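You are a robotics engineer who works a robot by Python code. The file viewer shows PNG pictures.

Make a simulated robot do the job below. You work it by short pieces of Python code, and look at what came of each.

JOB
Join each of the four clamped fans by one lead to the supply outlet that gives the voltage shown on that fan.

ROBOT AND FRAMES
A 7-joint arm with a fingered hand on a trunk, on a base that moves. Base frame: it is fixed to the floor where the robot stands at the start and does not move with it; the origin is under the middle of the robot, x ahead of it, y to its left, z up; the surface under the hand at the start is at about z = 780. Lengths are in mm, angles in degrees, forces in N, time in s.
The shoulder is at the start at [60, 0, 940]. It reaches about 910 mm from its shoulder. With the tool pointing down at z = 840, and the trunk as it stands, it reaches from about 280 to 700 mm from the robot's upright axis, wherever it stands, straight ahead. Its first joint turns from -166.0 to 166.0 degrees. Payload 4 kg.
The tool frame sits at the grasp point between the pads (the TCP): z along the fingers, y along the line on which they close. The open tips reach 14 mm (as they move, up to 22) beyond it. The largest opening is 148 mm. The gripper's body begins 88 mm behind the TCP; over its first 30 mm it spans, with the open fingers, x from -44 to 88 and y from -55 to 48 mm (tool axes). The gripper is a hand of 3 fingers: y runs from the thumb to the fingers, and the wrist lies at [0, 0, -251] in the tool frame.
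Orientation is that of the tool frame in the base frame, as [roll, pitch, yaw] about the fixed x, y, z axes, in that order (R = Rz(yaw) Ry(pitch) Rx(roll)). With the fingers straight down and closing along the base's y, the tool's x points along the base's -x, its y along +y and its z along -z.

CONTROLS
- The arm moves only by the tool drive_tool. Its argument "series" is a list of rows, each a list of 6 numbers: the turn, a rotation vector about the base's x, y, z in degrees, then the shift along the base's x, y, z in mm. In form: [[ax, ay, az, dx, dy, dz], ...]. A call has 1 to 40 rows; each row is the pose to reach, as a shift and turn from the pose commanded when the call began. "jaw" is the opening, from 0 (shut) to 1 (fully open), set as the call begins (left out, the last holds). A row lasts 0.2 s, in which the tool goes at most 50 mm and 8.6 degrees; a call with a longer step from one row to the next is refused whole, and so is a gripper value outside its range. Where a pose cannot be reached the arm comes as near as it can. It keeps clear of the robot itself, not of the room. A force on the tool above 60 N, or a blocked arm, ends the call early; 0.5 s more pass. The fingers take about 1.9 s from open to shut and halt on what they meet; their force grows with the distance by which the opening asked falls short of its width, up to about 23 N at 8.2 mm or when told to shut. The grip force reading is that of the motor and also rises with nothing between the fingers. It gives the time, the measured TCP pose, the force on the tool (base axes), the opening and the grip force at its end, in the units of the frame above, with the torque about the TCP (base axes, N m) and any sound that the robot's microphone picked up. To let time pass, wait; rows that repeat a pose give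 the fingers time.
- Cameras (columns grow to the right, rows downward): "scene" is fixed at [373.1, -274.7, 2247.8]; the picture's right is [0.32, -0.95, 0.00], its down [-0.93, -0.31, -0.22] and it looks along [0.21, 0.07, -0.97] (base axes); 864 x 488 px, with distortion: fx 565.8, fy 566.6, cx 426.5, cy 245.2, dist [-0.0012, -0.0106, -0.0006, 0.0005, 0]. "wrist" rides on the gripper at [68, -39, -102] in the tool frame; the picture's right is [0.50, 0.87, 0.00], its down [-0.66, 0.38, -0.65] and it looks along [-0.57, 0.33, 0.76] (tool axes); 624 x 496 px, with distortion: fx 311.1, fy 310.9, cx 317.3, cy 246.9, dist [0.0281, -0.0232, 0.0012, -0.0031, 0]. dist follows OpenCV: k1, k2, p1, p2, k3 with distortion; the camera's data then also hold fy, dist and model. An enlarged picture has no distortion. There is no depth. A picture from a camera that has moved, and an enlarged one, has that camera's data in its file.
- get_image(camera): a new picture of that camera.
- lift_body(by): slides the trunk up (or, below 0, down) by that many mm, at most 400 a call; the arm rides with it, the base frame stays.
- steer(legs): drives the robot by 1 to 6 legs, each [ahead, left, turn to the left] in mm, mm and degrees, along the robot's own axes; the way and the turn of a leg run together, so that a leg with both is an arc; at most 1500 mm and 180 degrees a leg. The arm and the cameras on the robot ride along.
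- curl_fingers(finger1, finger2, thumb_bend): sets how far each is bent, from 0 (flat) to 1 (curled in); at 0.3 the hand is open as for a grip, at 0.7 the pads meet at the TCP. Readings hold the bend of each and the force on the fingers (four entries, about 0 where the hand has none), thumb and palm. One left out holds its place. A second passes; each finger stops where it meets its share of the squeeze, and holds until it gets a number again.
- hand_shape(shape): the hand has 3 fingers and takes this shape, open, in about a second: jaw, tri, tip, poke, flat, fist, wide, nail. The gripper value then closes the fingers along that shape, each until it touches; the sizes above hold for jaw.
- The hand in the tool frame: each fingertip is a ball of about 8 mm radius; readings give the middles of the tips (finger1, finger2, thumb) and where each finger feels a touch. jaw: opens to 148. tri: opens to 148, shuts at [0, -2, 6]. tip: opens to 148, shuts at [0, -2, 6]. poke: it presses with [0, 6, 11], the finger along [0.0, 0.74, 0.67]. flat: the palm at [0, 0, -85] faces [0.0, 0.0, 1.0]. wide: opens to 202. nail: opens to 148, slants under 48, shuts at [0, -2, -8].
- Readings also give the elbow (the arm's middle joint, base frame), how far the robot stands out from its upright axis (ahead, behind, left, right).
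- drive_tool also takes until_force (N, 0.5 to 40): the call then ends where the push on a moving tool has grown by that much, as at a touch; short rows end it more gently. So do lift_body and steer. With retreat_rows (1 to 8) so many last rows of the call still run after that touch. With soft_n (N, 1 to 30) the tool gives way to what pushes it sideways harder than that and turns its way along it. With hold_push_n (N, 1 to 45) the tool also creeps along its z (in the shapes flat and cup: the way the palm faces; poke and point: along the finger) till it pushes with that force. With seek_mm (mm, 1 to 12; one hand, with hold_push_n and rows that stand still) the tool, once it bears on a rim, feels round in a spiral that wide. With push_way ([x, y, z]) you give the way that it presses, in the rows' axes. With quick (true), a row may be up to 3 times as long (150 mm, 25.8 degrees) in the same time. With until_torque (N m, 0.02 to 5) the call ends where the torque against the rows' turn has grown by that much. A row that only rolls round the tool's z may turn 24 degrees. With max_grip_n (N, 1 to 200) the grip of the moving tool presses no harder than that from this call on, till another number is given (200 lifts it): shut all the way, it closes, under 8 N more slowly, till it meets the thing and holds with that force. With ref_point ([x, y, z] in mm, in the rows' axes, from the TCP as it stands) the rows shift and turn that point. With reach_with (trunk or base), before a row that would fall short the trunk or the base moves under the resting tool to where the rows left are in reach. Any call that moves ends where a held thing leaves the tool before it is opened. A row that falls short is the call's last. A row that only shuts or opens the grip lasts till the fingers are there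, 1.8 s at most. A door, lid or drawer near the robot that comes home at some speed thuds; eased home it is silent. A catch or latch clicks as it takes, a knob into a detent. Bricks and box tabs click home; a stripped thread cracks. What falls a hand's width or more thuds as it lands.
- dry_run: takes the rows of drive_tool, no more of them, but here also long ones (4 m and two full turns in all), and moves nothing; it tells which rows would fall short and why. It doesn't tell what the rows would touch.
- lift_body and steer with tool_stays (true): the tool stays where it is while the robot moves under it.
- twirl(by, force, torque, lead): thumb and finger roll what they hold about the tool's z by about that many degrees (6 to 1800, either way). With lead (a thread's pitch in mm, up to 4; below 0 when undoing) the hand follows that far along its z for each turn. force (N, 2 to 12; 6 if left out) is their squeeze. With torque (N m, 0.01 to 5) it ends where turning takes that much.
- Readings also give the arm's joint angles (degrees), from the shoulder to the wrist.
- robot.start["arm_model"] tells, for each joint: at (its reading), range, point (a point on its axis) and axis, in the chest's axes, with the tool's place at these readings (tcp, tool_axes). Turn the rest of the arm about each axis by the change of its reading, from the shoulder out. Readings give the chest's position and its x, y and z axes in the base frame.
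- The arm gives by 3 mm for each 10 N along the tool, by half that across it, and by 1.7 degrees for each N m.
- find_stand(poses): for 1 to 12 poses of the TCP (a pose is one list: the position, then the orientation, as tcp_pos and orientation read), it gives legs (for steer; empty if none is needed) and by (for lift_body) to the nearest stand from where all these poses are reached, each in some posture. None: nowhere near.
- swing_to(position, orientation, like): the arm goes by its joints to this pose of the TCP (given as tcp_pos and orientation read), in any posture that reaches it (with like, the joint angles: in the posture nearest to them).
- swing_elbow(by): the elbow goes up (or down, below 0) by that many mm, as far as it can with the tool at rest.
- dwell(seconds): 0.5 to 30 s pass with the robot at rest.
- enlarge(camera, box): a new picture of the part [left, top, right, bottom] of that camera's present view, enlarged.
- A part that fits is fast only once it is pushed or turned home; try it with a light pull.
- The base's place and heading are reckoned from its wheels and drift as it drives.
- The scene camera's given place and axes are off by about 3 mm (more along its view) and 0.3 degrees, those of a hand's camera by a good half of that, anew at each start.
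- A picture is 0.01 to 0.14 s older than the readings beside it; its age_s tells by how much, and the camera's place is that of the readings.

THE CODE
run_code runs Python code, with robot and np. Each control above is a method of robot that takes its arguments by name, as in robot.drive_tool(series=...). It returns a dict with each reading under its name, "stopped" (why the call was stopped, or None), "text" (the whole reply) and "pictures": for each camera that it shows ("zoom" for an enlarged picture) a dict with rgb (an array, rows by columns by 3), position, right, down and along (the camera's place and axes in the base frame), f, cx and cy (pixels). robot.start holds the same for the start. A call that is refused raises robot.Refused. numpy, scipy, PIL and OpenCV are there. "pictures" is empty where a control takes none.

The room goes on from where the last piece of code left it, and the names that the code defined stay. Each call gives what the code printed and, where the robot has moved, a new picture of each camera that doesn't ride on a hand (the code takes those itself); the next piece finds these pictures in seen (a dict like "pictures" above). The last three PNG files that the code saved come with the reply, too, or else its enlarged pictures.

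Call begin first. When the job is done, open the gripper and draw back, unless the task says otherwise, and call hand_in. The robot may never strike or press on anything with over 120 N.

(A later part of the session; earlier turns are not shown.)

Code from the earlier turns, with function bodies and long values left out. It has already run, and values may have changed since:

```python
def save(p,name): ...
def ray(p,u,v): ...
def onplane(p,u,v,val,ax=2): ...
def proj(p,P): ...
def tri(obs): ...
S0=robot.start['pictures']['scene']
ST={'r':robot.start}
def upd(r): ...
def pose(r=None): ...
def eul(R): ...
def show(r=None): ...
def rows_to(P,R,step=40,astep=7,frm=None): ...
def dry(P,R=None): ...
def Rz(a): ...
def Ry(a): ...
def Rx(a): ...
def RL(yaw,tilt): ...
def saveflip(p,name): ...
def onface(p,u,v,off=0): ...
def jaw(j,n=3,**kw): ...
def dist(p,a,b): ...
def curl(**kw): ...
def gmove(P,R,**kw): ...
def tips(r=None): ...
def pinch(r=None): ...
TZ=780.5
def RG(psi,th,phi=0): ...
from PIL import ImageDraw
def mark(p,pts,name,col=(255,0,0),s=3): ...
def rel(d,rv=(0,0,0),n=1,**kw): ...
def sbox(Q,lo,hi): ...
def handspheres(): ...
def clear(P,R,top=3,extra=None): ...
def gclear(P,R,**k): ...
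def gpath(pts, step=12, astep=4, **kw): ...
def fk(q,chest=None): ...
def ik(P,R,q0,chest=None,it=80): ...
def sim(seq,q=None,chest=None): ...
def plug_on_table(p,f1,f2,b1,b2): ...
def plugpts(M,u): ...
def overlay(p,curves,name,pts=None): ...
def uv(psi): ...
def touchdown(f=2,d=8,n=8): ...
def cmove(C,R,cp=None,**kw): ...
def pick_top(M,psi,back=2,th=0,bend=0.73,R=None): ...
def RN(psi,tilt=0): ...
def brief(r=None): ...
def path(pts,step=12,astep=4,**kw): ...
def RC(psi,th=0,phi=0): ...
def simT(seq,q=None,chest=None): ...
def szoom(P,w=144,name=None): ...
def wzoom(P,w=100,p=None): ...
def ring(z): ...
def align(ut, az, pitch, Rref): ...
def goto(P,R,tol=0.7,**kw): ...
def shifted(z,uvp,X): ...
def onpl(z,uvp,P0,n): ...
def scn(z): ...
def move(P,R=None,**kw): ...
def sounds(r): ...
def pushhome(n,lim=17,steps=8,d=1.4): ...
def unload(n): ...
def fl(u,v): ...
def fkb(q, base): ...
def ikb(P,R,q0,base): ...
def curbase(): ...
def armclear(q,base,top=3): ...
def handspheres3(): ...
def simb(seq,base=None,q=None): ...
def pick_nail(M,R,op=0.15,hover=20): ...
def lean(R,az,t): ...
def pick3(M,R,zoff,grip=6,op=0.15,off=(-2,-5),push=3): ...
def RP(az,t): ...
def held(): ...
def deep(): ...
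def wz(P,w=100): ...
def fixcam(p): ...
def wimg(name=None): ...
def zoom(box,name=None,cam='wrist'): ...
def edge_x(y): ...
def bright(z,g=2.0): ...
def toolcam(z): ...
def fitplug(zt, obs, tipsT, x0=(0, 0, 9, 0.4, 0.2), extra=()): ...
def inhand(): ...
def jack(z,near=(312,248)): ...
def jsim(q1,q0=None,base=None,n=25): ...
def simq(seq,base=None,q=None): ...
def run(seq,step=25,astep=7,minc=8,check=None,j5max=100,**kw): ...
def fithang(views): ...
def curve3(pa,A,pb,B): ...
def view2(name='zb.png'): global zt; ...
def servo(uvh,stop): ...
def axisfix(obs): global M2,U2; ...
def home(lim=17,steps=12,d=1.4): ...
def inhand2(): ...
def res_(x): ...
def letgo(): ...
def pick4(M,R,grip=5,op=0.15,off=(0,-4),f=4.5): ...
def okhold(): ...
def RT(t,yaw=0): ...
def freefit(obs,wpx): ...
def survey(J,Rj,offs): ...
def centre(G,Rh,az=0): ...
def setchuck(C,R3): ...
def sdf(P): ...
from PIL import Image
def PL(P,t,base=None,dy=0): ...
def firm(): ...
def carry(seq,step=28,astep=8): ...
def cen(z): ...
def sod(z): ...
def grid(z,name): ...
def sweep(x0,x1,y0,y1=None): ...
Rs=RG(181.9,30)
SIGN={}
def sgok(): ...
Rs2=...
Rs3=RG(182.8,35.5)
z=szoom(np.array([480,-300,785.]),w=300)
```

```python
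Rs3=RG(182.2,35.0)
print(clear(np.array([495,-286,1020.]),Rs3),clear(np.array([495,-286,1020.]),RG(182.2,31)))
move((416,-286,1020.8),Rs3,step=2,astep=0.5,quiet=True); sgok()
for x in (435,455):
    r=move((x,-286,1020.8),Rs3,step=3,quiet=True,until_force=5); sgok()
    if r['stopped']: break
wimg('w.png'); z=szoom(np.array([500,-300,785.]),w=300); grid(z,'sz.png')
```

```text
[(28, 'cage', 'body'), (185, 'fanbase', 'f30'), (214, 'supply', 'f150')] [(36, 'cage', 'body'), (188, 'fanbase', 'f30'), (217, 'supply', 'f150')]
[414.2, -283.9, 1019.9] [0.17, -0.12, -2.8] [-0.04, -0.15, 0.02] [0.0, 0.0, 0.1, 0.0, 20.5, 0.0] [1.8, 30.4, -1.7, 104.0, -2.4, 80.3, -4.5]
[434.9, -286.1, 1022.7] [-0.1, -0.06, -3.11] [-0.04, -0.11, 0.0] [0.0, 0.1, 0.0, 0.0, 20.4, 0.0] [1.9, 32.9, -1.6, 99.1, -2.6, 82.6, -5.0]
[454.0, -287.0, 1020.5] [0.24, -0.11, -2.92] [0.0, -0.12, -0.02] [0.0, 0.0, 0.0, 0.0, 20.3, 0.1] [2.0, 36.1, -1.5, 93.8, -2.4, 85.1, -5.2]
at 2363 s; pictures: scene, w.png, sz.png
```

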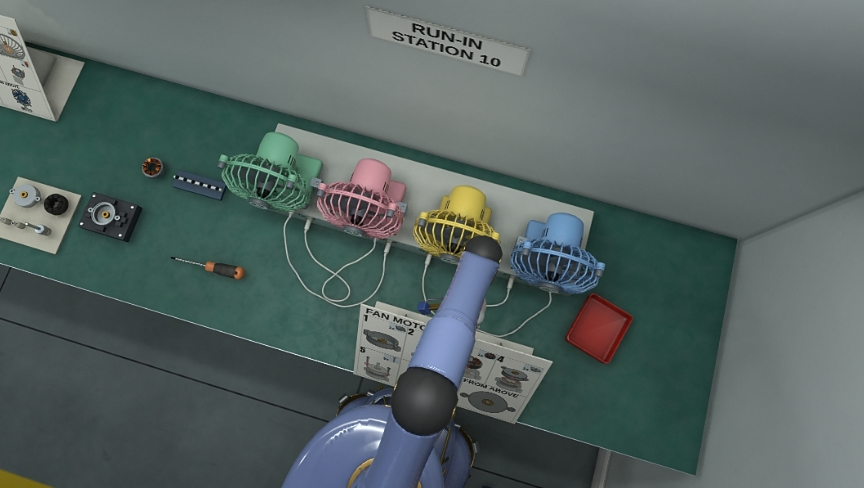

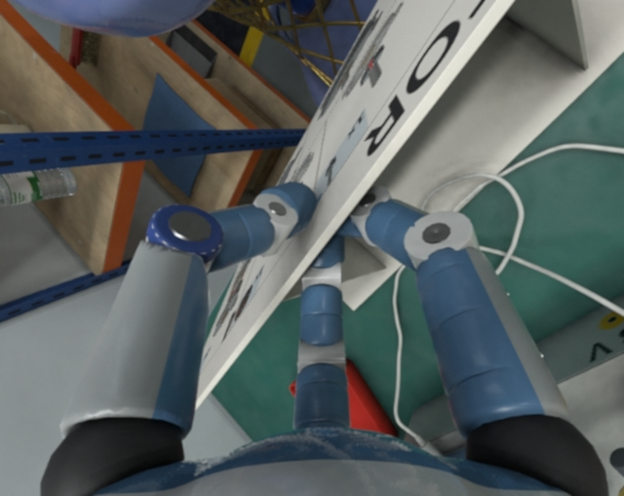

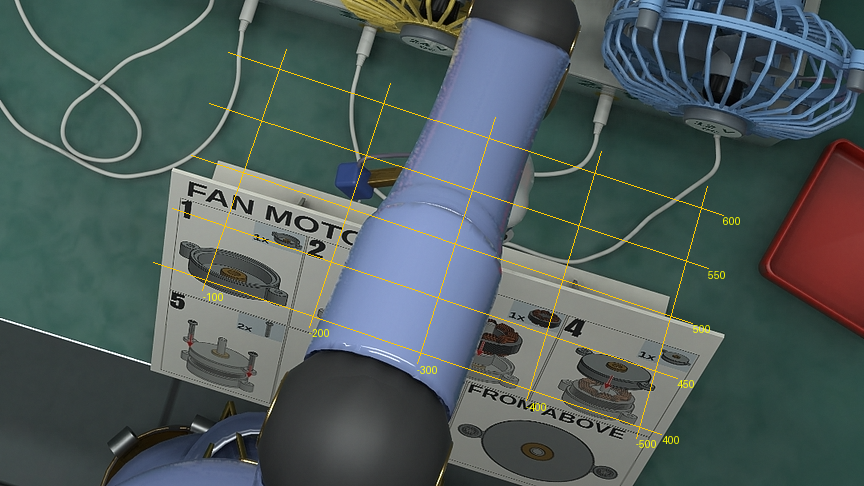

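```python
for x,y in ((475,-289),(497,-290)):
    r=move((x,y,1020.2),Rs3,step=3,quiet=True,until_force=5); sgok()
    if r['stopped']: break
wimg('w.png'); z=szoom(np.array([500,-300,785.]),w=300); grid(z,'sz.png')
z0=zoom([380,100,620,290],'z.png')
```

```text
t 2364.8 pos [471.2, -288.9, 1020.6] ori [-144.9, 0.0, 91.9] F [-0.9, -0.1, -1.2] T [-0.03, -0.13, -0.02] w 1.7 gf 23.1 ff [0.0, 0.1, 0.0, 0.0, 21.4, 0.0] stop stopped in row 8: the force on the tool changed by as much as was asked; the commanded pose now lies on the row's line, as far along as the tool got
[471.4, -289.4, 1020.5] [-0.64, 1.0, -1.91] [-0.01, -0.09, 0.0] [0.1, 0.0, 0.0, 0.0, 22.4, 0.0] [2.0, 38.5, -1.6, 89.4, -2.3, 87.0, -5.0]
at 2365 s; pictures: scene, w.png, sz.png, z.png
```

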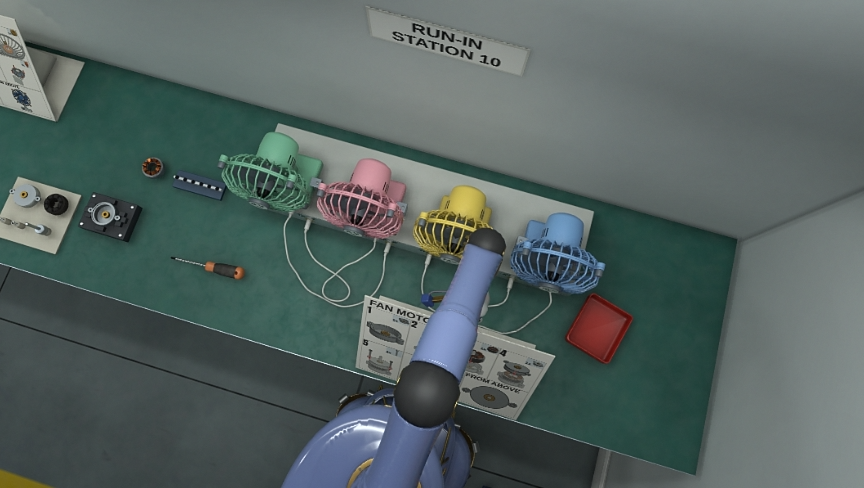

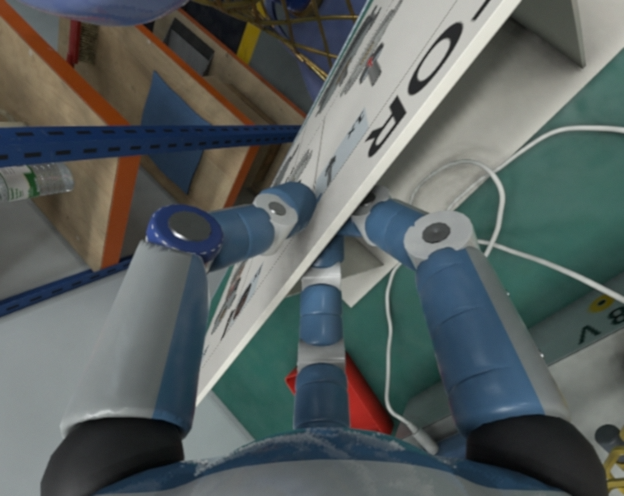

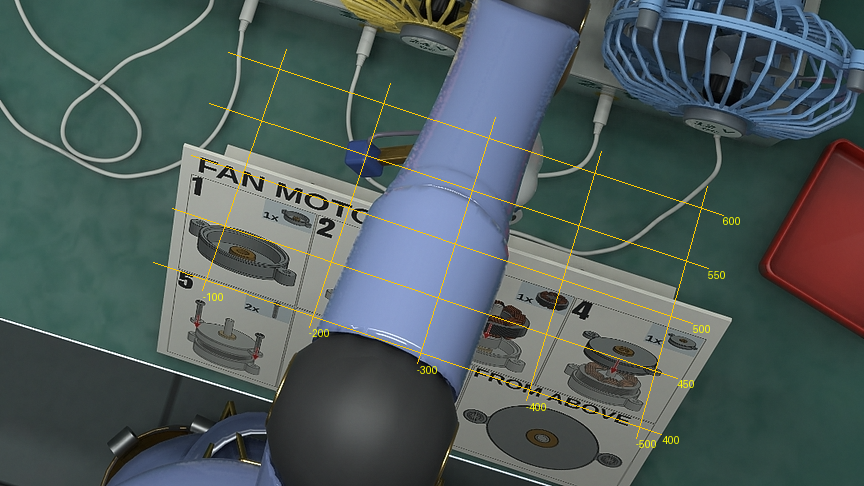

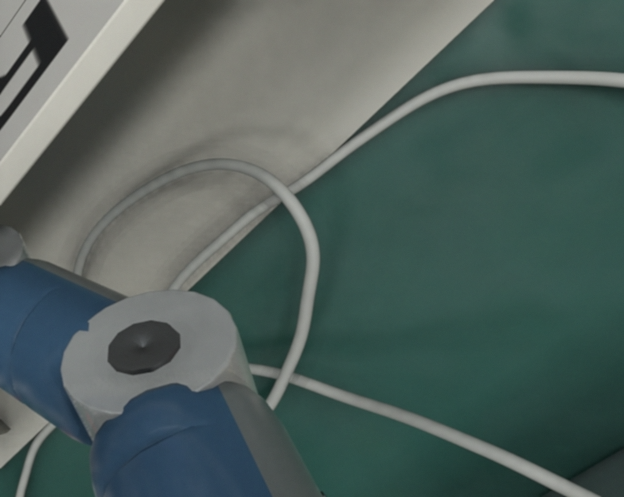

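```python
for x,y in ((472,-289),(486,-290),(499,-290)):
    r=move((x,y,1021.6),Rs3,step=3,quiet=True,until_force=6); sgok()
    if r['stopped']: break
print(clear(*pose()))
wimg('w.png'); z0=zoom([380,100,620,290],'z.png')
sc=robot.get_image(camera='scene')['pictures']['scene']
im=Image.fromarray(sc['rgb']).crop((320,230,620,430)).resize((1200,800),Image.LANCZOS); dr=ImageDraw.Draw(im)
poly=[(366.5,278),(554.5,335),(518,402),(358,352),(366.5,278)]
dr.line([((u-320)*4,(v-230)*4) for u,v in poly],fill=(255,0,0),width=1); im.save('s.png')
```

```text
[471.4, -288.1, 1021.0] [-0.64, -0.52, -1.58] [0.01, -0.11, -0.02] [0.1, 0.0, 0.1, 0.0, 21.5, 0.0] [2.0, 38.6, -1.6, 89.2, -2.3, 87.1, -4.9]
[485.0, -290.5, 1022.4] [-0.33, -0.03, -2.84] [-0.04, -0.12, -0.02] [0.0, 0.1, 0.0, 0.0, 20.7, 0.0] [2.0, 40.4, -1.6, 85.5, -2.6, 88.9, -5.4]
t 2370.0 pos [495.3, -290.3, 1022.1] ori [-144.8, 0.0, 92.0] F [-0.7, -0.9, 1.0] T [-0.02, -0.01, 0.03] w 2.3 gf 22.9 ff [0.1, 0.1, 0.0, 0.0, 22.5, 0.1] stop stopped in row 5: the force on the tool changed by as much as was asked; the commanded pose now lies on the row's line, as far along as the tool got
[494.9, -290.3, 1021.8] [-1.33, -0.76, 1.23] [0.0, 0.02, 0.01] [0.0, 0.0, 0.0, 0.0, 23.7, 0.0] [2.1, 42.3, -1.6, 82.0, -2.3, 90.6, -5.1]
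[(29, 'cage', 'body'), (186, 'fanbase', 'f30'), (215, 'supply', 'f150')]
at 2370 s; pictures: scene, w.png, z.png, s.png
```

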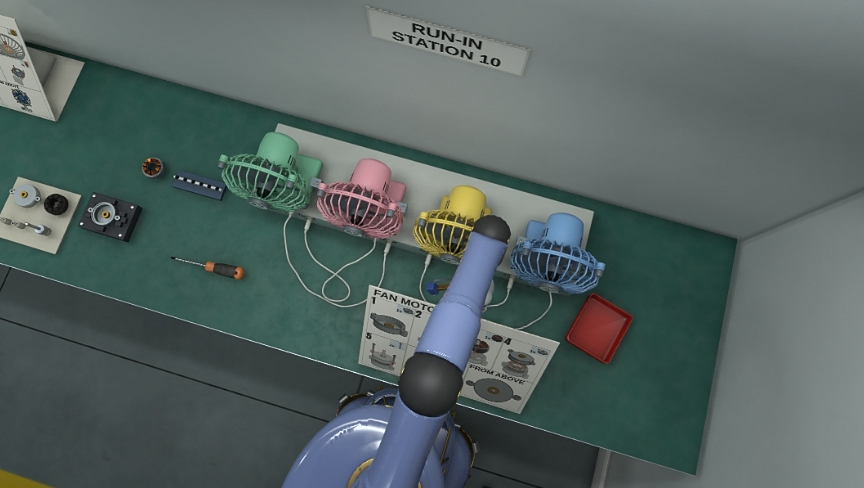

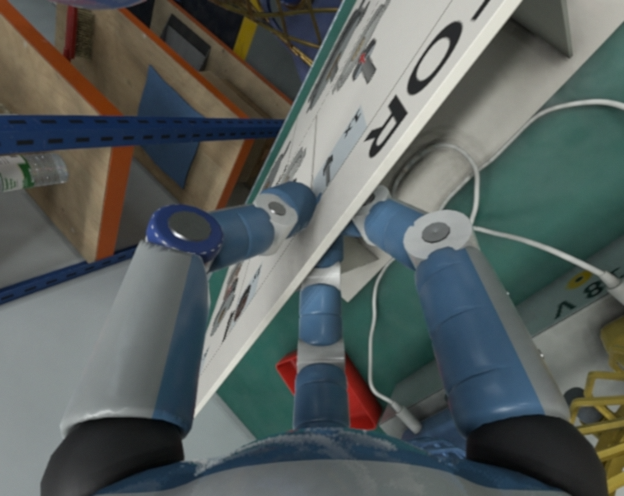

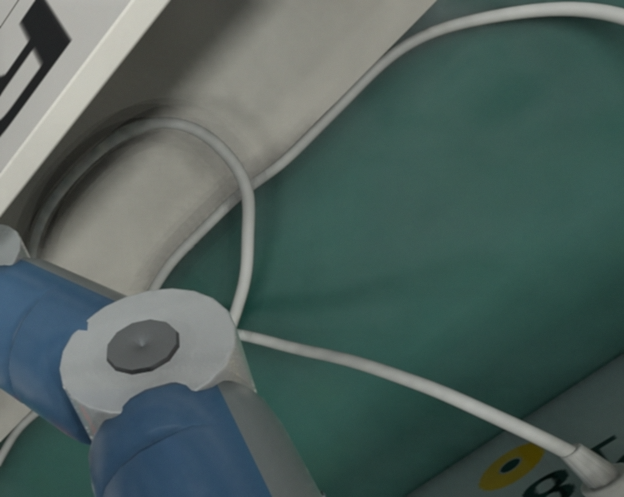

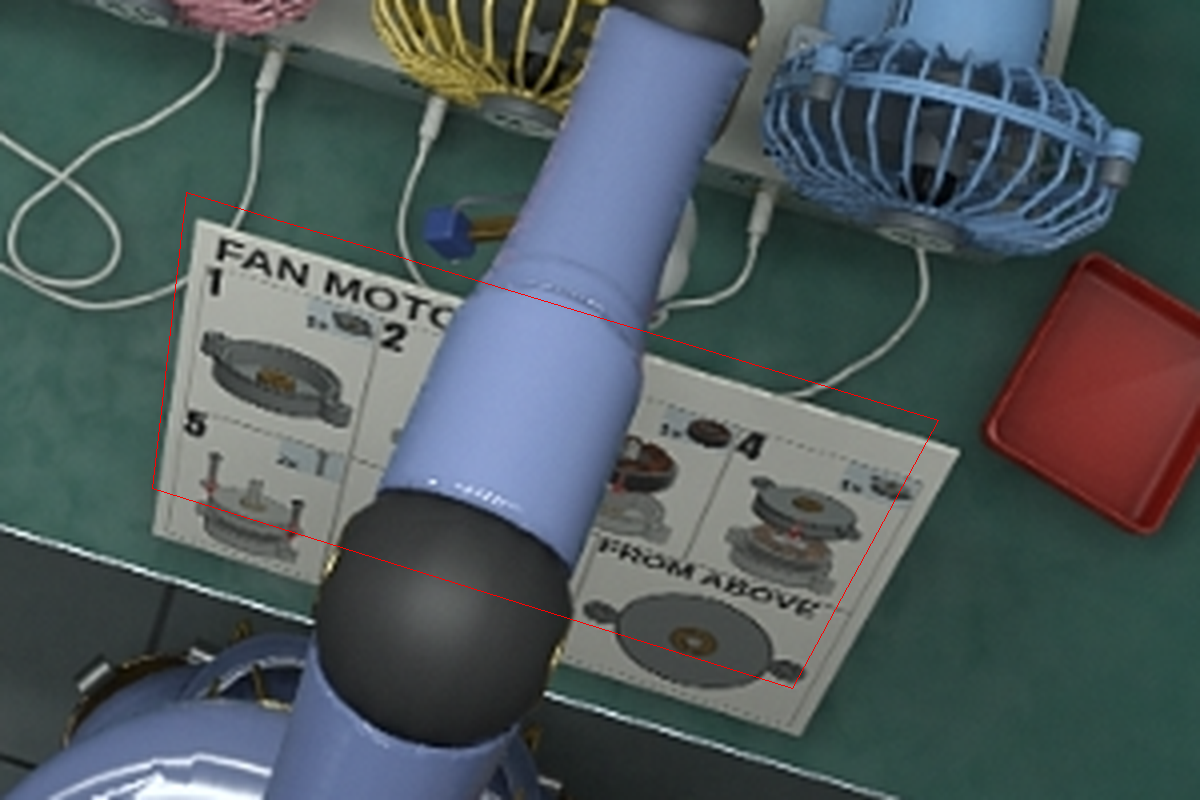

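```python
def overlay_home(name='s.png'):
    sc=robot.get_image(camera='scene')['pictures']['scene']
    im=Image.fromarray(sc['rgb']).crop((320,230,620,430)).resize((1200,800),Image.LANCZOS); dr=ImageDraw.Draw(im)
    dr.line([((u-320)*4,(v-230)*4) for u,v in poly],fill=(255,0,0),width=1); im.save(name)
for i in range(3):
    r=upd(robot.drive_tool(series=[[0,0,0,0,0,0.9]]*4)); print(r['tcp_pos'],r.get('mean force'),r['wrist_torque'])
    if r['mean force'][2]<-2.0: break
p_=pose()[0]
r=move((501,-288,min(p_[2],1022.5)),RG(182.2,34.3),step=1.5,astep=0.3,quiet=True,until_force=6); sgok()
z0=zoom([380,100,620,290],'z.png'); overlay_home()
```

```text
[495.1, -290.2, 1022.0] [-1.28, -0.65, 1.16] [-0.01, 0.02, 0.02]
[495.0, -290.2, 1022.2] [-0.65, -0.57, -1.65] [-0.01, -0.04, -0.01]
[496.6, -289.5, 1023.3] [-0.4, 0.1, -2.28] [-0.03, -0.02, -0.02]
[500.1, -288.7, 1022.2] [-0.35, 0.05, -2.91] [-0.01, -0.07, -0.03] [0.0, 0.1, 0.0, 0.0, 20.9, 0.1] [1.9, 42.4, -1.4, 81.4, -2.3, 90.4, -5.3]
at 2375 s; pictures: scene, z.png, s.png
```

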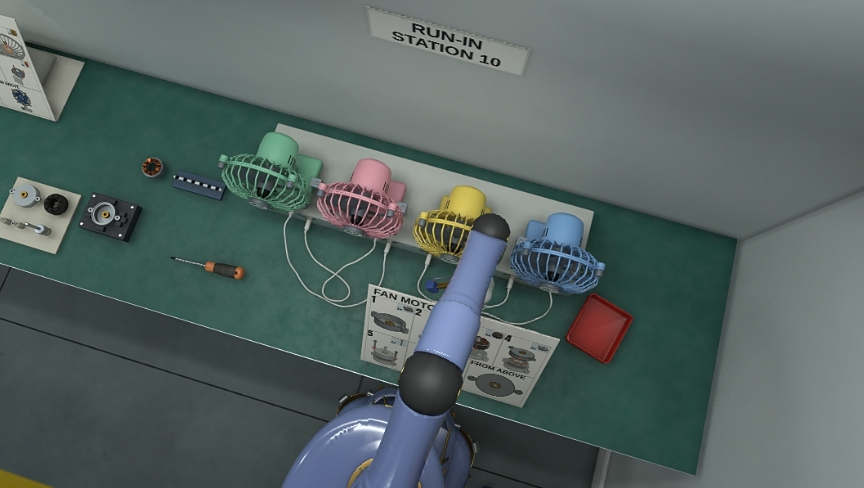

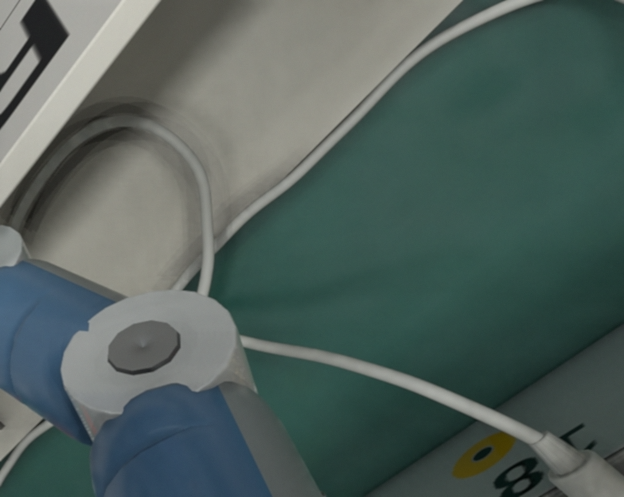

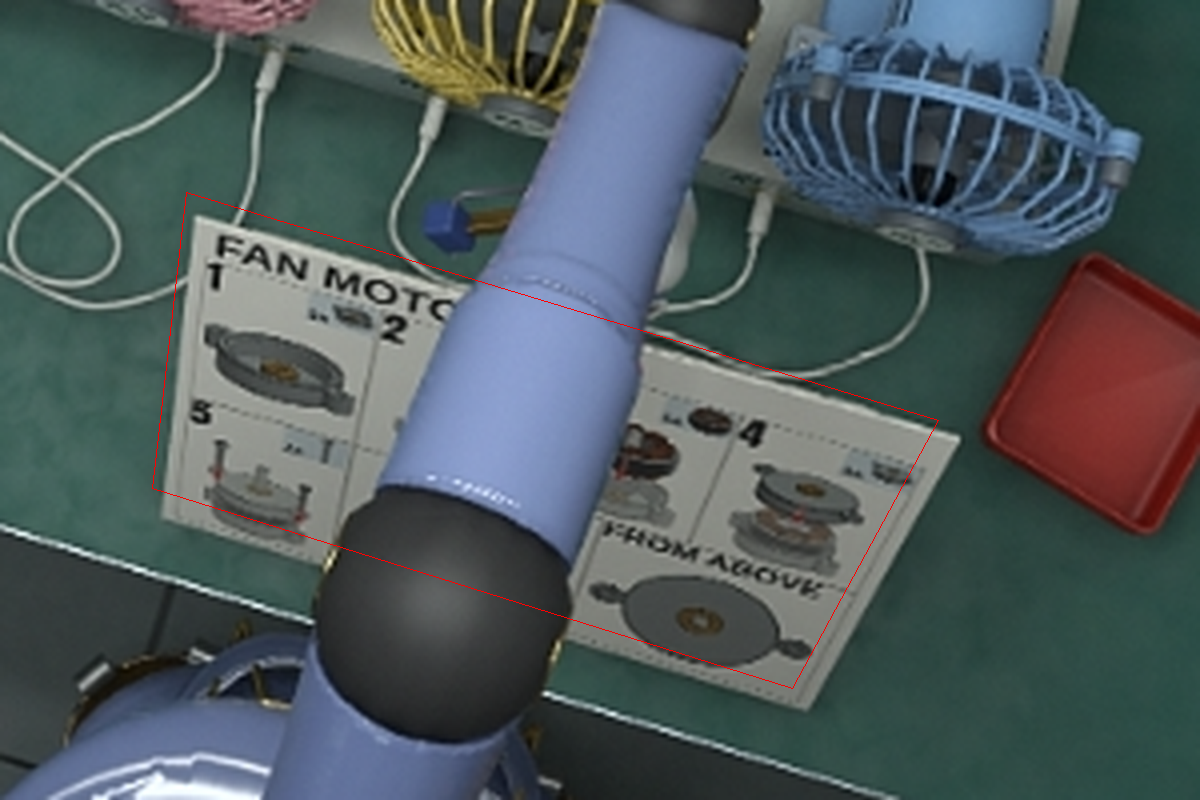

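```python
for i in range(5):
    r=upd(robot.drive_tool(series=[[0,0,0,0,0,-0.9]]*4)); print(r['tcp_pos'],r.get('mean force'),r['wrist_torque'])
    if r['mean force'][2]>-0.8: break
z0=zoom([380,100,620,290],'z.png')
jaw(0.15,3); brief(); print(sounds(ST['r']))
jaw(0.36,3); brief(); print(sounds(ST['r']))
wimg('w.png'); overlay_home()
```

```text
[500.1, -288.7, 1022.2] [-0.21, 0.15, -2.6] [-0.01, -0.09, 0.0]
[501.3, -289.2, 1020.8] [-0.02, -0.38, -2.58] [-0.02, -0.08, -0.04]
[501.7, -288.5, 1021.2] [-0.86, -0.8, -0.04] [-0.01, -0.06, 0.0]
[501.6, -288.2, 1020.7] F [-0.1, -0.6, 0.8] w 23.1 tips [[17.1, 9.4, 6.6], [-17.0, 10.2, 5.3], [-0.2, -20.1, 5.1]] ff [0.1, 0.0, 0.0, 0.0, 0.0, 0.1] touch None 
[]
[501.6, -288.2, 1020.8] F [-0.1, -0.2, -0.4] w 53.3 tips [[30.1, 17.1, 6.1], [-30.5, 17.9, 6.0], [-0.4, -34.9, 5.9]] ff [0.0, 0.0, 0.1, 0.0, 0.0, 0.1] touch None 
[]
at 2381 s; pictures: scene, z.png, w.png, s.png
```

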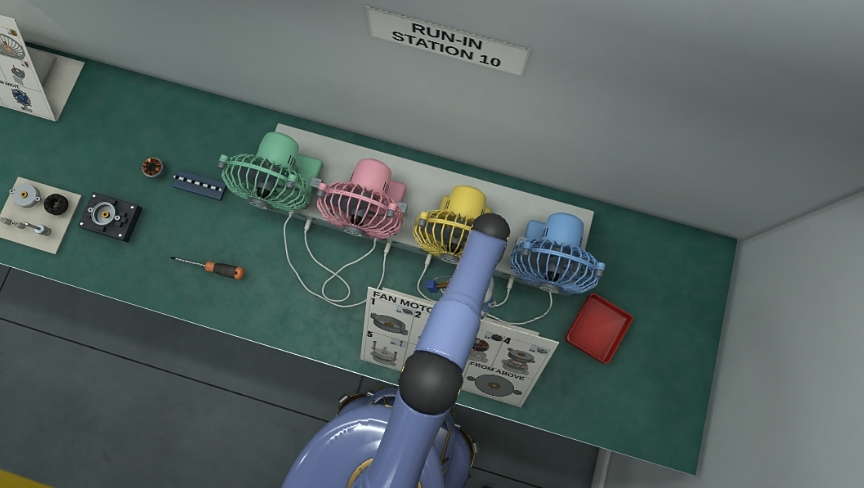

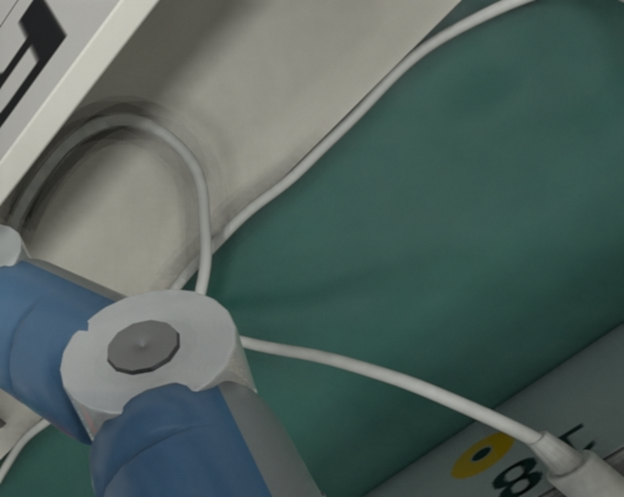

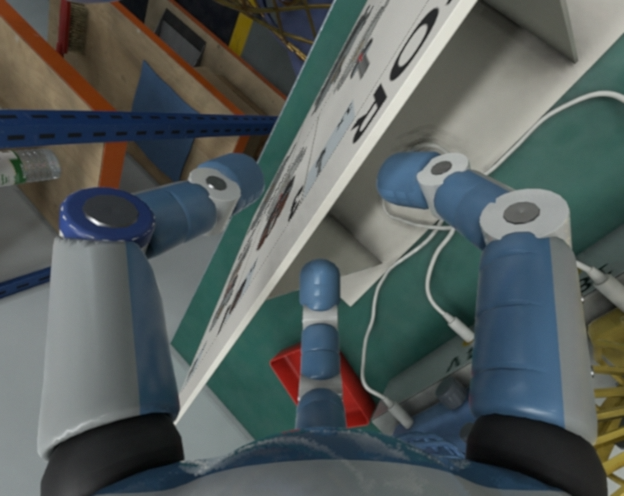

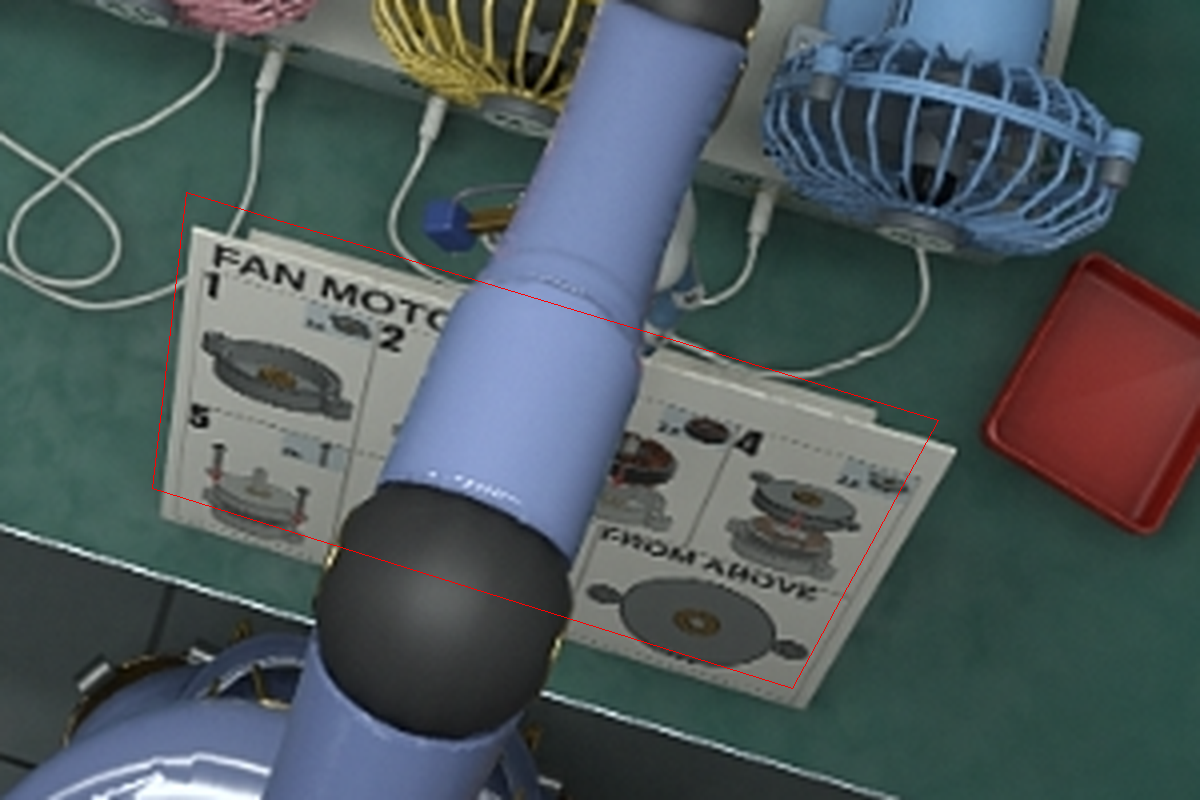

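```python
SIGN={'c':np.array([361.,-309,TZ]),'yaw':1.4}
p_=pose()[0]
seq=[(p_+[12,0,30],RG(182.2,30)),(p_+[20,0,62],RG(182.2,25)),(p_+[10,0,120],RG(182.2,15)),((440,-270,1200),RG(182.2,0))]
print('\n'.join(simq(seq)[4])); print([clear(np.array(P,float),R,2) for P,R in seq])
for P,R in seq[:2]:
    r=move(P,R,step=6,astep=1.5,quiet=True,until_force=3); brief()
    if r['stopped']: break
if not r['stopped']: run(seq[2:],step=18,astep=4)
wimg('w.png')
```

```text
[ 513.6 -288.2 1050.8] q [ 2.  38.8 -1.4 80.6 -2.  90.4 -5.2] err 0.0 (-1, 'sign', 'f30') (79, 'cage', 'fore')
[ 521.6 -288.2 1082.8] q [ 2.2 34.2 -1.3 80.9 -1.7 89.8 -5.5] err 0.0 (26, 'sign', 'f30') (119, 'cage', 'fore')
[ 511.6 -288.2 1140.8] q [ 2.7 21.9 -1.3 87.3 -1.2 85.8 -6.1] err 0.0 (59, 'sign', 'f30') (124, 'table', 'chest')
[ 440. -270. 1200.] q [  1.9  -3.3  -0.6 107.4  -0.   75.9  -4.9] err 0.0 (107, 'sign', 'f30') (124, 'table', 'chest')
[[(10, 'sign', 'f30'), (38, 'cage', 'body')], [(42, 'sign', 'f30'), (59, 'cage', 'p30')], [(96, 'sign', 'f30'), (102, 'cage', 'f30')], [(167, 'sign', 'f150'), (196, 'cage', 'f30')]]
[512.4, -288.1, 1049.6] F [0.7, -0.3, 0.1] w 53.3 tips [[30.1, 17.1, 6.1], [-30.5, 17.9, 6.0], [-0.4, -34.9, 5.9]] ff [0.0, 0.0, 0.0, 0.0, 0.0, 0.0] touch None 
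[522.5, -288.6, 1082.1] F [-1.2, 0.2, -0.4] w 53.3 tips [[30.1, 17.1, 6.1], [-30.5, 17.9, 6.0], [-0.4, -34.9, 5.9]] ff [0.0, 0.0, 0.1, 0.0, 0.0, 0.0] touch None 
[510.2, -285.9, 1143.3] [2.6, 21.5, -1.2, 87.3, -1.0, 85.8, -6.1] [0.1, 0.1, 0.0, 0.0, 0.1, 0.0] 
[440.4, -273.9, 1199.6] [2.2, -2.9, -0.7, 106.8, -0.2, 76.2, -5.1] [0.1, 0.0, 0.1, 0.0, 0.0, 0.2]
at 2387 s; pictures: scene, w.png
```

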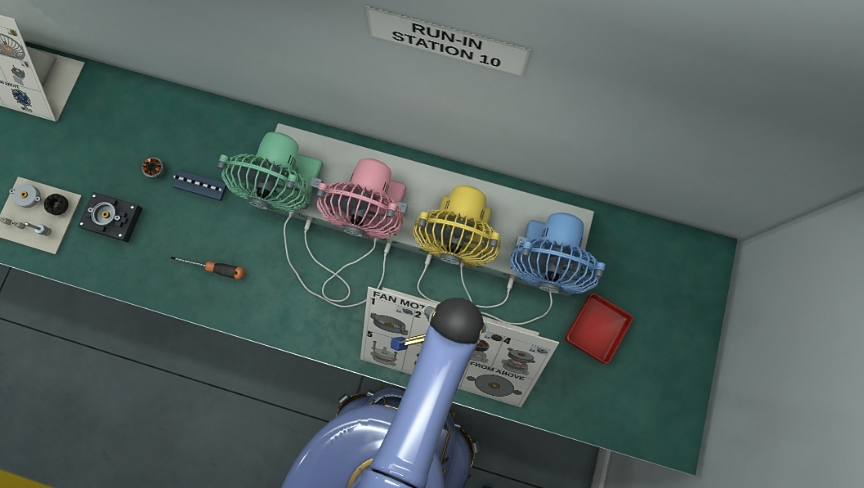

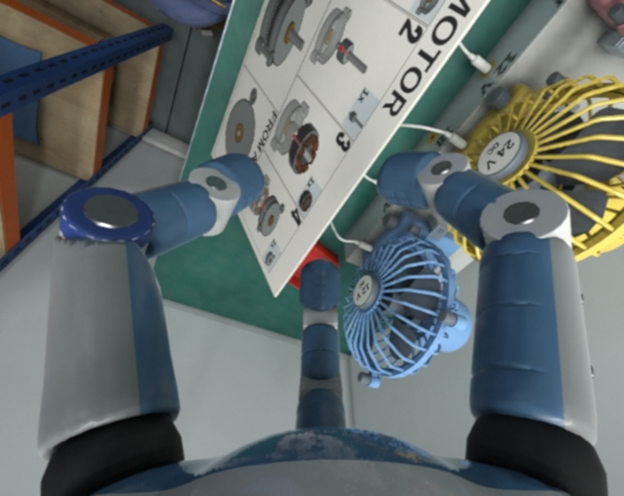

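```python
seq=[((470,-100,1170),RG(182,0)),((520,-40,1120),RG(182,0))]
print('\n'.join(simq(seq)[4]))
ok=run(seq,step=22); upd(robot.dwell(seconds=0.5)); w=wimg('w.png')
zs=[]
for P in ([650,-164,810],[668,-250,872],[656,-384,810],[678,-477,872]):
    zs.append(bright(wzoom(np.array(P,float),w=60,p=w))['rgb'])
Image.fromarray(np.vstack([np.hstack(zs[:2]),np.hstack(zs[2:])])).save('za.png')
zb=bright(wzoom(np.array([560,-280,790.]),w=260,p=w)); save(zb,'zb.png')
```

```text
[ 470. -100. 1170.] q [-11.6   7.8  12.5 100.2  -1.8  72.2  22.3] err 0.0 (129, 'sign', 'f150') (124, 'table', 'chest')
[ 520.  -40. 1120.] q [-16.8  21.8  13.8  90.3  -5.5  68.5  29.4] err 0.0 (83, 'sign', 'f150') (124, 'table', 'chest')
[470.4, -98.8, 1168.0] [-12.0, 8.3, 12.1, 99.4, -1.8, 72.6, 22.3] [0.1, 0.1, 0.0, 0.0, 0.0, 0.0] 
[521.1, -39.9, 1121.5] [-17.1, 22.0, 13.2, 89.6, -5.3, 68.9, 29.1] [0.0, 0.1, 0.1, 0.0, 0.1, 0.1]
at 2392 s; pictures: scene, w.png, za.png, zb.png
```

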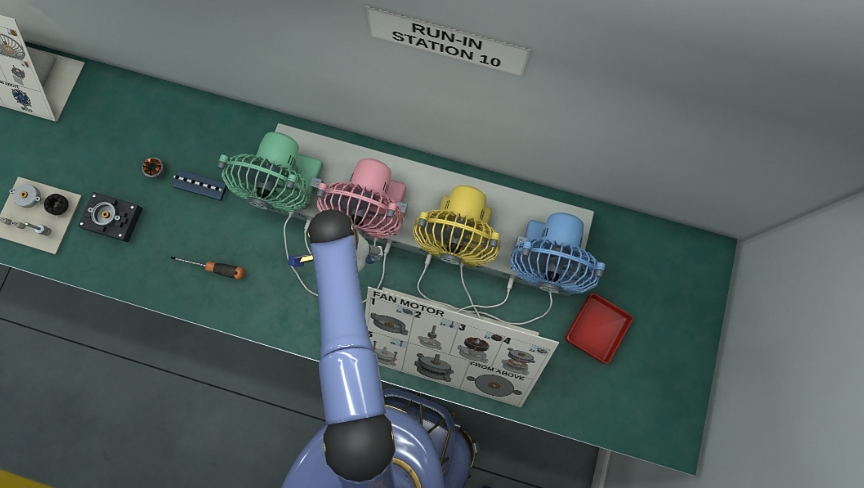

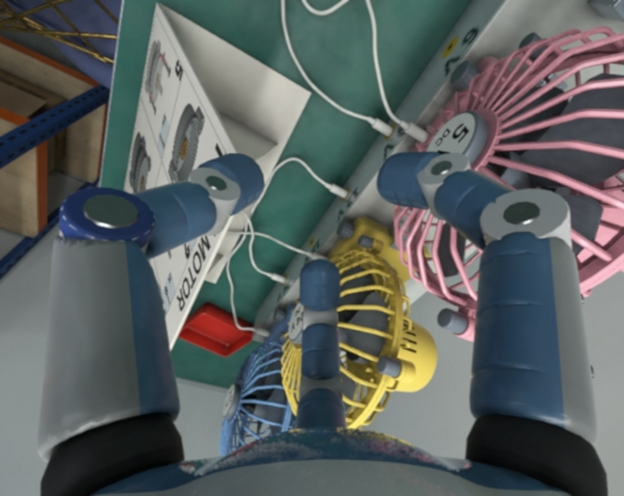

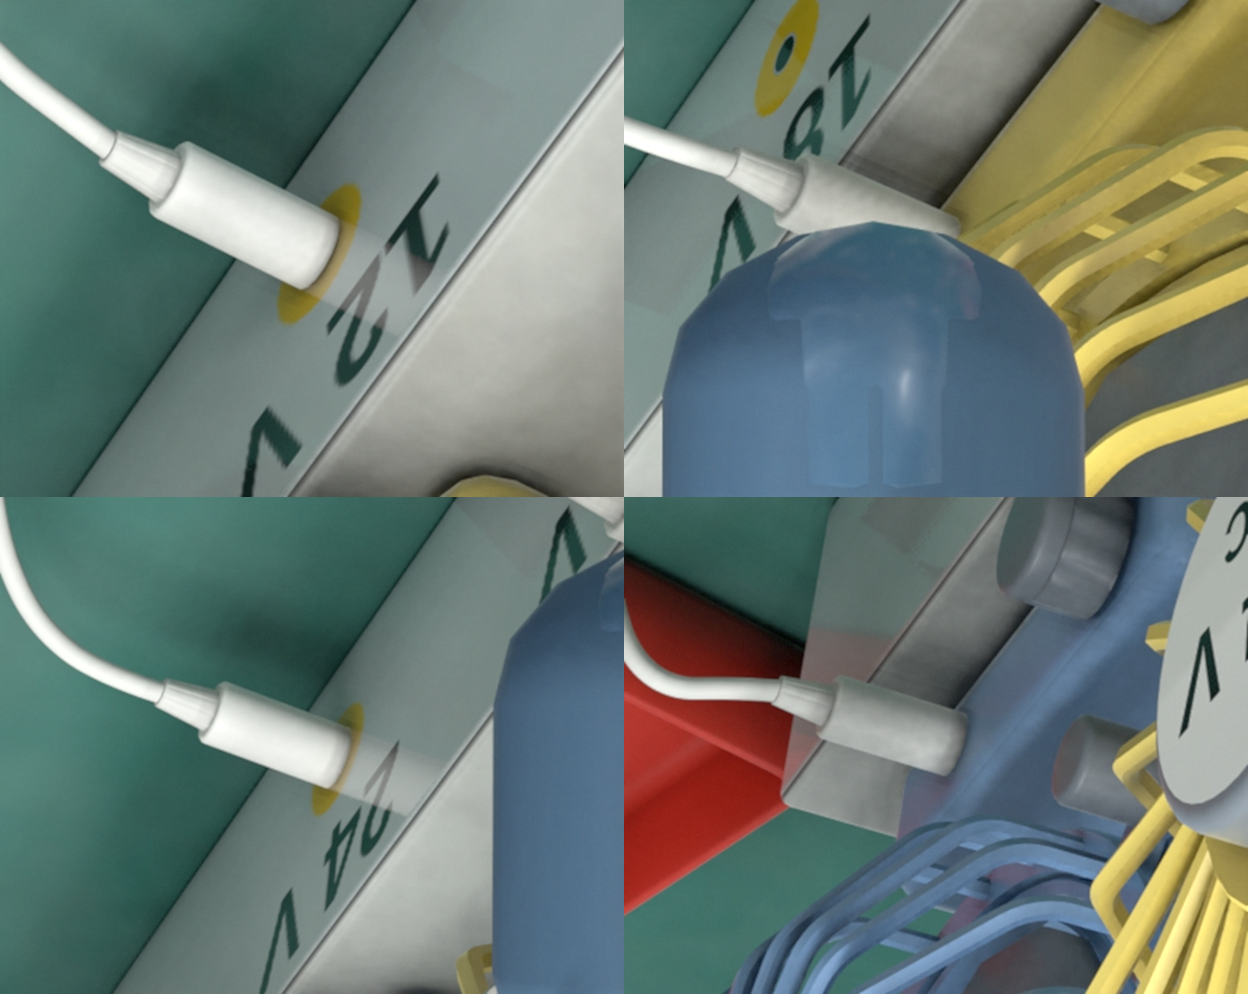

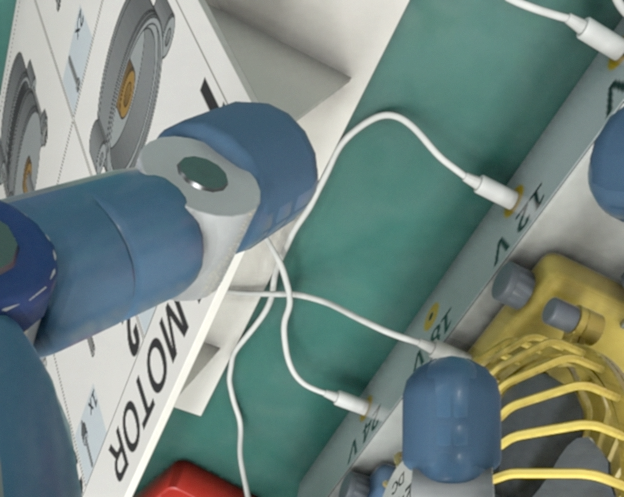

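```python
ok=run([((500,-20,1120),RG(200,0))],step=15); upd(robot.dwell(seconds=0.5)); w=wimg()
za=bright(wzoom(np.array([668,-250,872.]),w=60,p=w)); save(za,'za.png')
ok=run([((420,-150,1180),RG(182,0))],step=25)
r=upd(robot.steer(legs=[[-120,80,0]])); print(curbase(),r['stopped'],r['tcp_pos'])
jaw(1.0,3); upd(robot.dwell(seconds=2)); show()
overlay_home('s.png')
sc=robot.get_image(camera='scene')['pictures']['scene']
Image.fromarray(np.vstack([S0['rgb'],sc['rgb']])).resize((1296,1464),Image.LANCZOS).save('cmp.png')
```

```text
[501.2, -19.3, 1118.0] [-17.4, 21.2, 17.1, 91.6, -6.6, 68.3, 15.4] [0.1, 0.0, 0.1, 0.0, 0.1, 0.0] 
[418.4, -149.3, 1178.2] [-7.3, -3.7, 10.3, 111.4, 0.9, 72.0, 15.1] [0.1, 0.1, 0.0, 0.1, 0.0, 0.0] 
(-75.9, -173.1, -0.2, 1154.8) None [303.6, -68.5, 1177.0]
t 2402.3 pos [302.4, -70.0, 1179.2] ori [-180.0, -0.3, 91.9] F [0.0, -0.3, 0.1] T [0.07, 0.02, 0.03] w 148.0 gf 0.1 ff [0.1, 0.0, 0.0, 0.0, 0.1, 0.1] stop None
at 2402 s; pictures: scene, za.png, s.png, cmp.png
```

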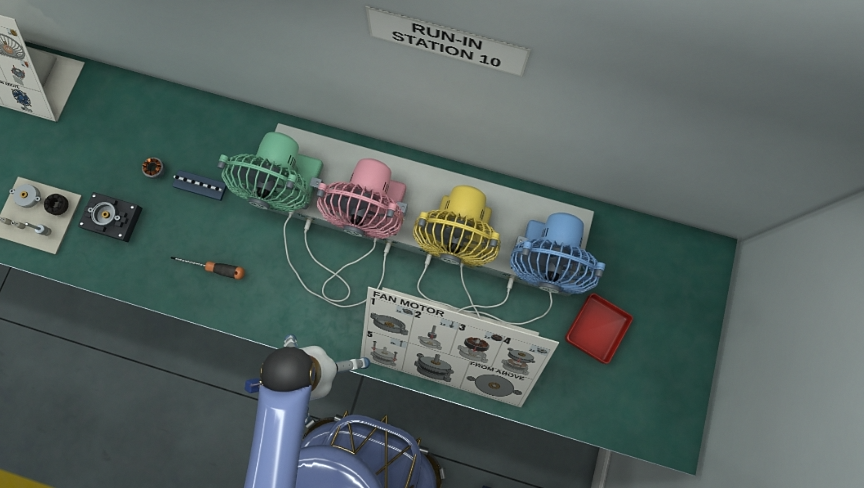

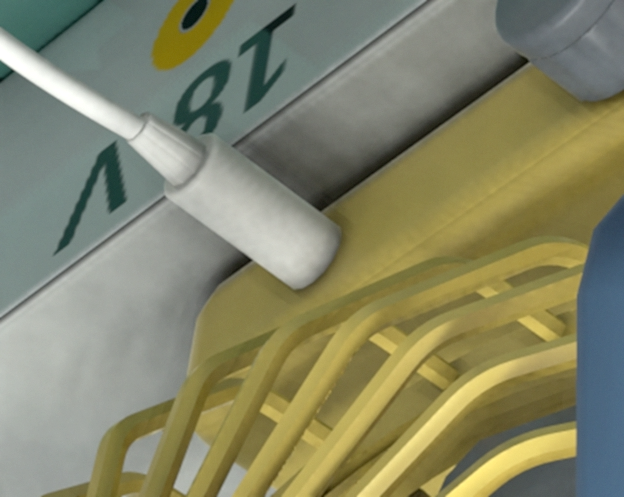

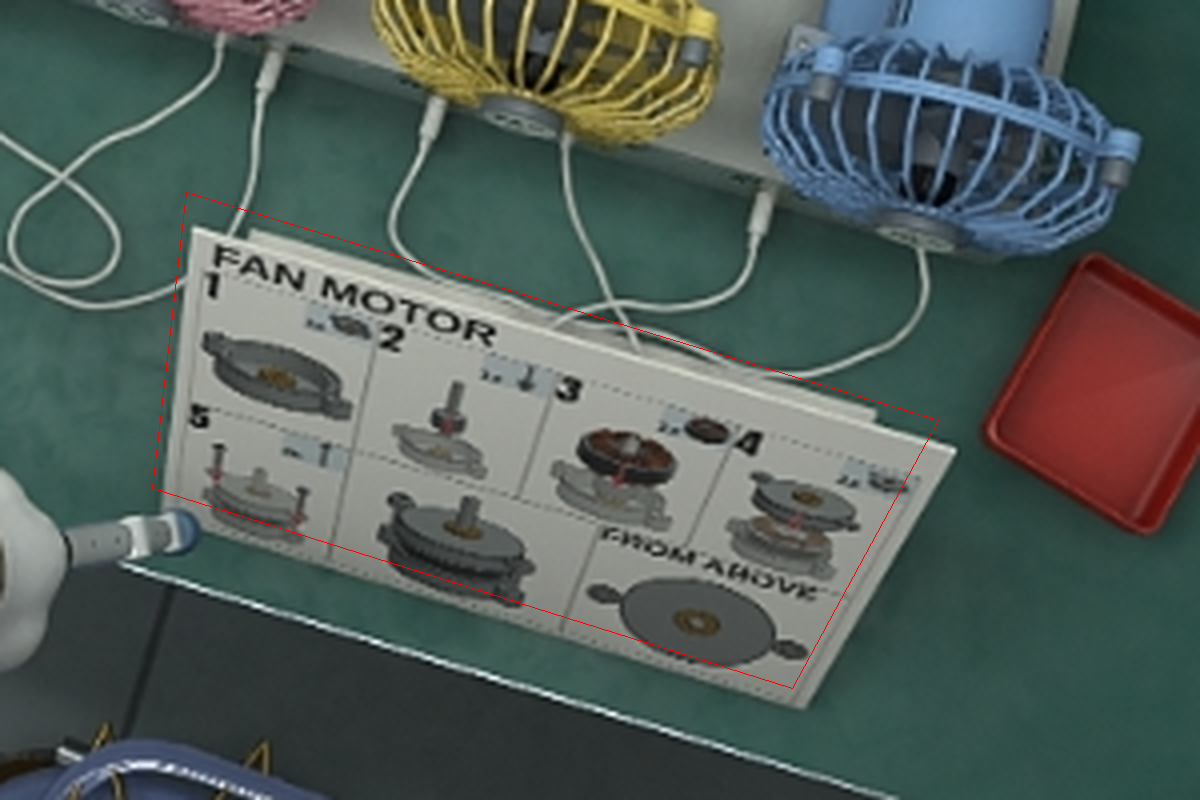

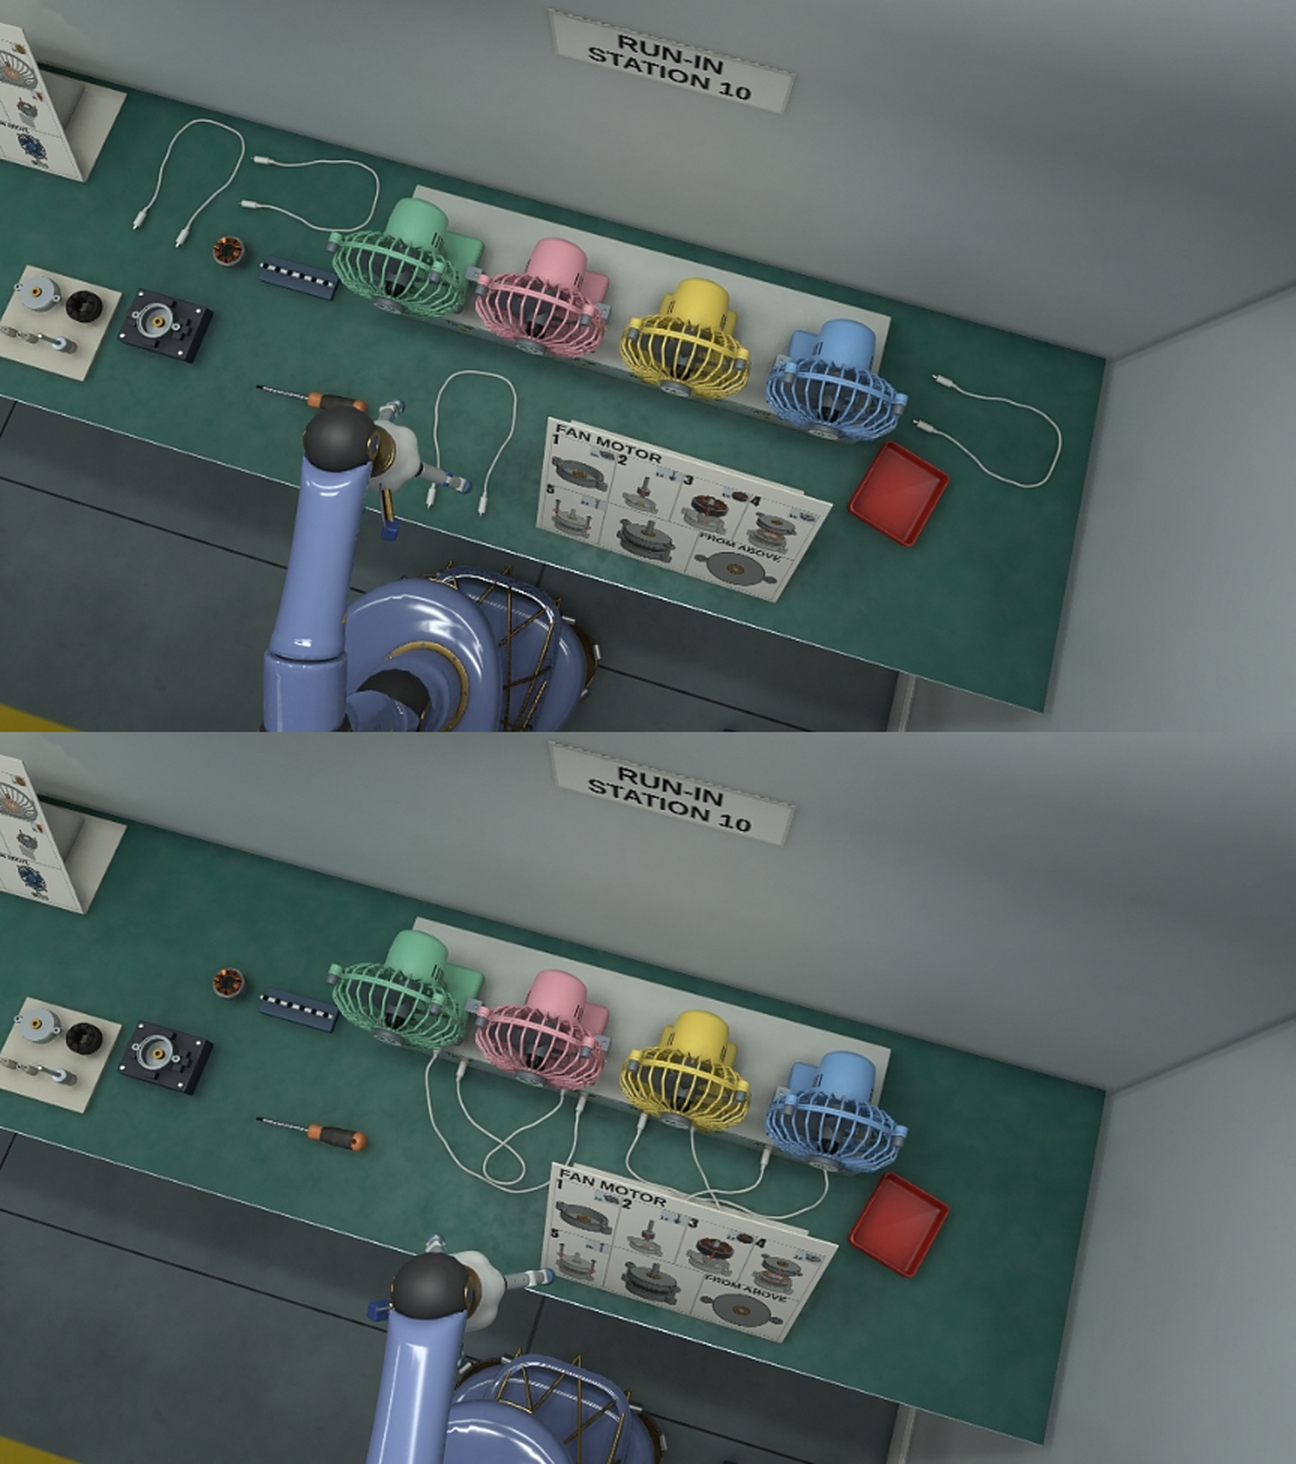

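Request:
hand_in()

```text
Handed in.
```

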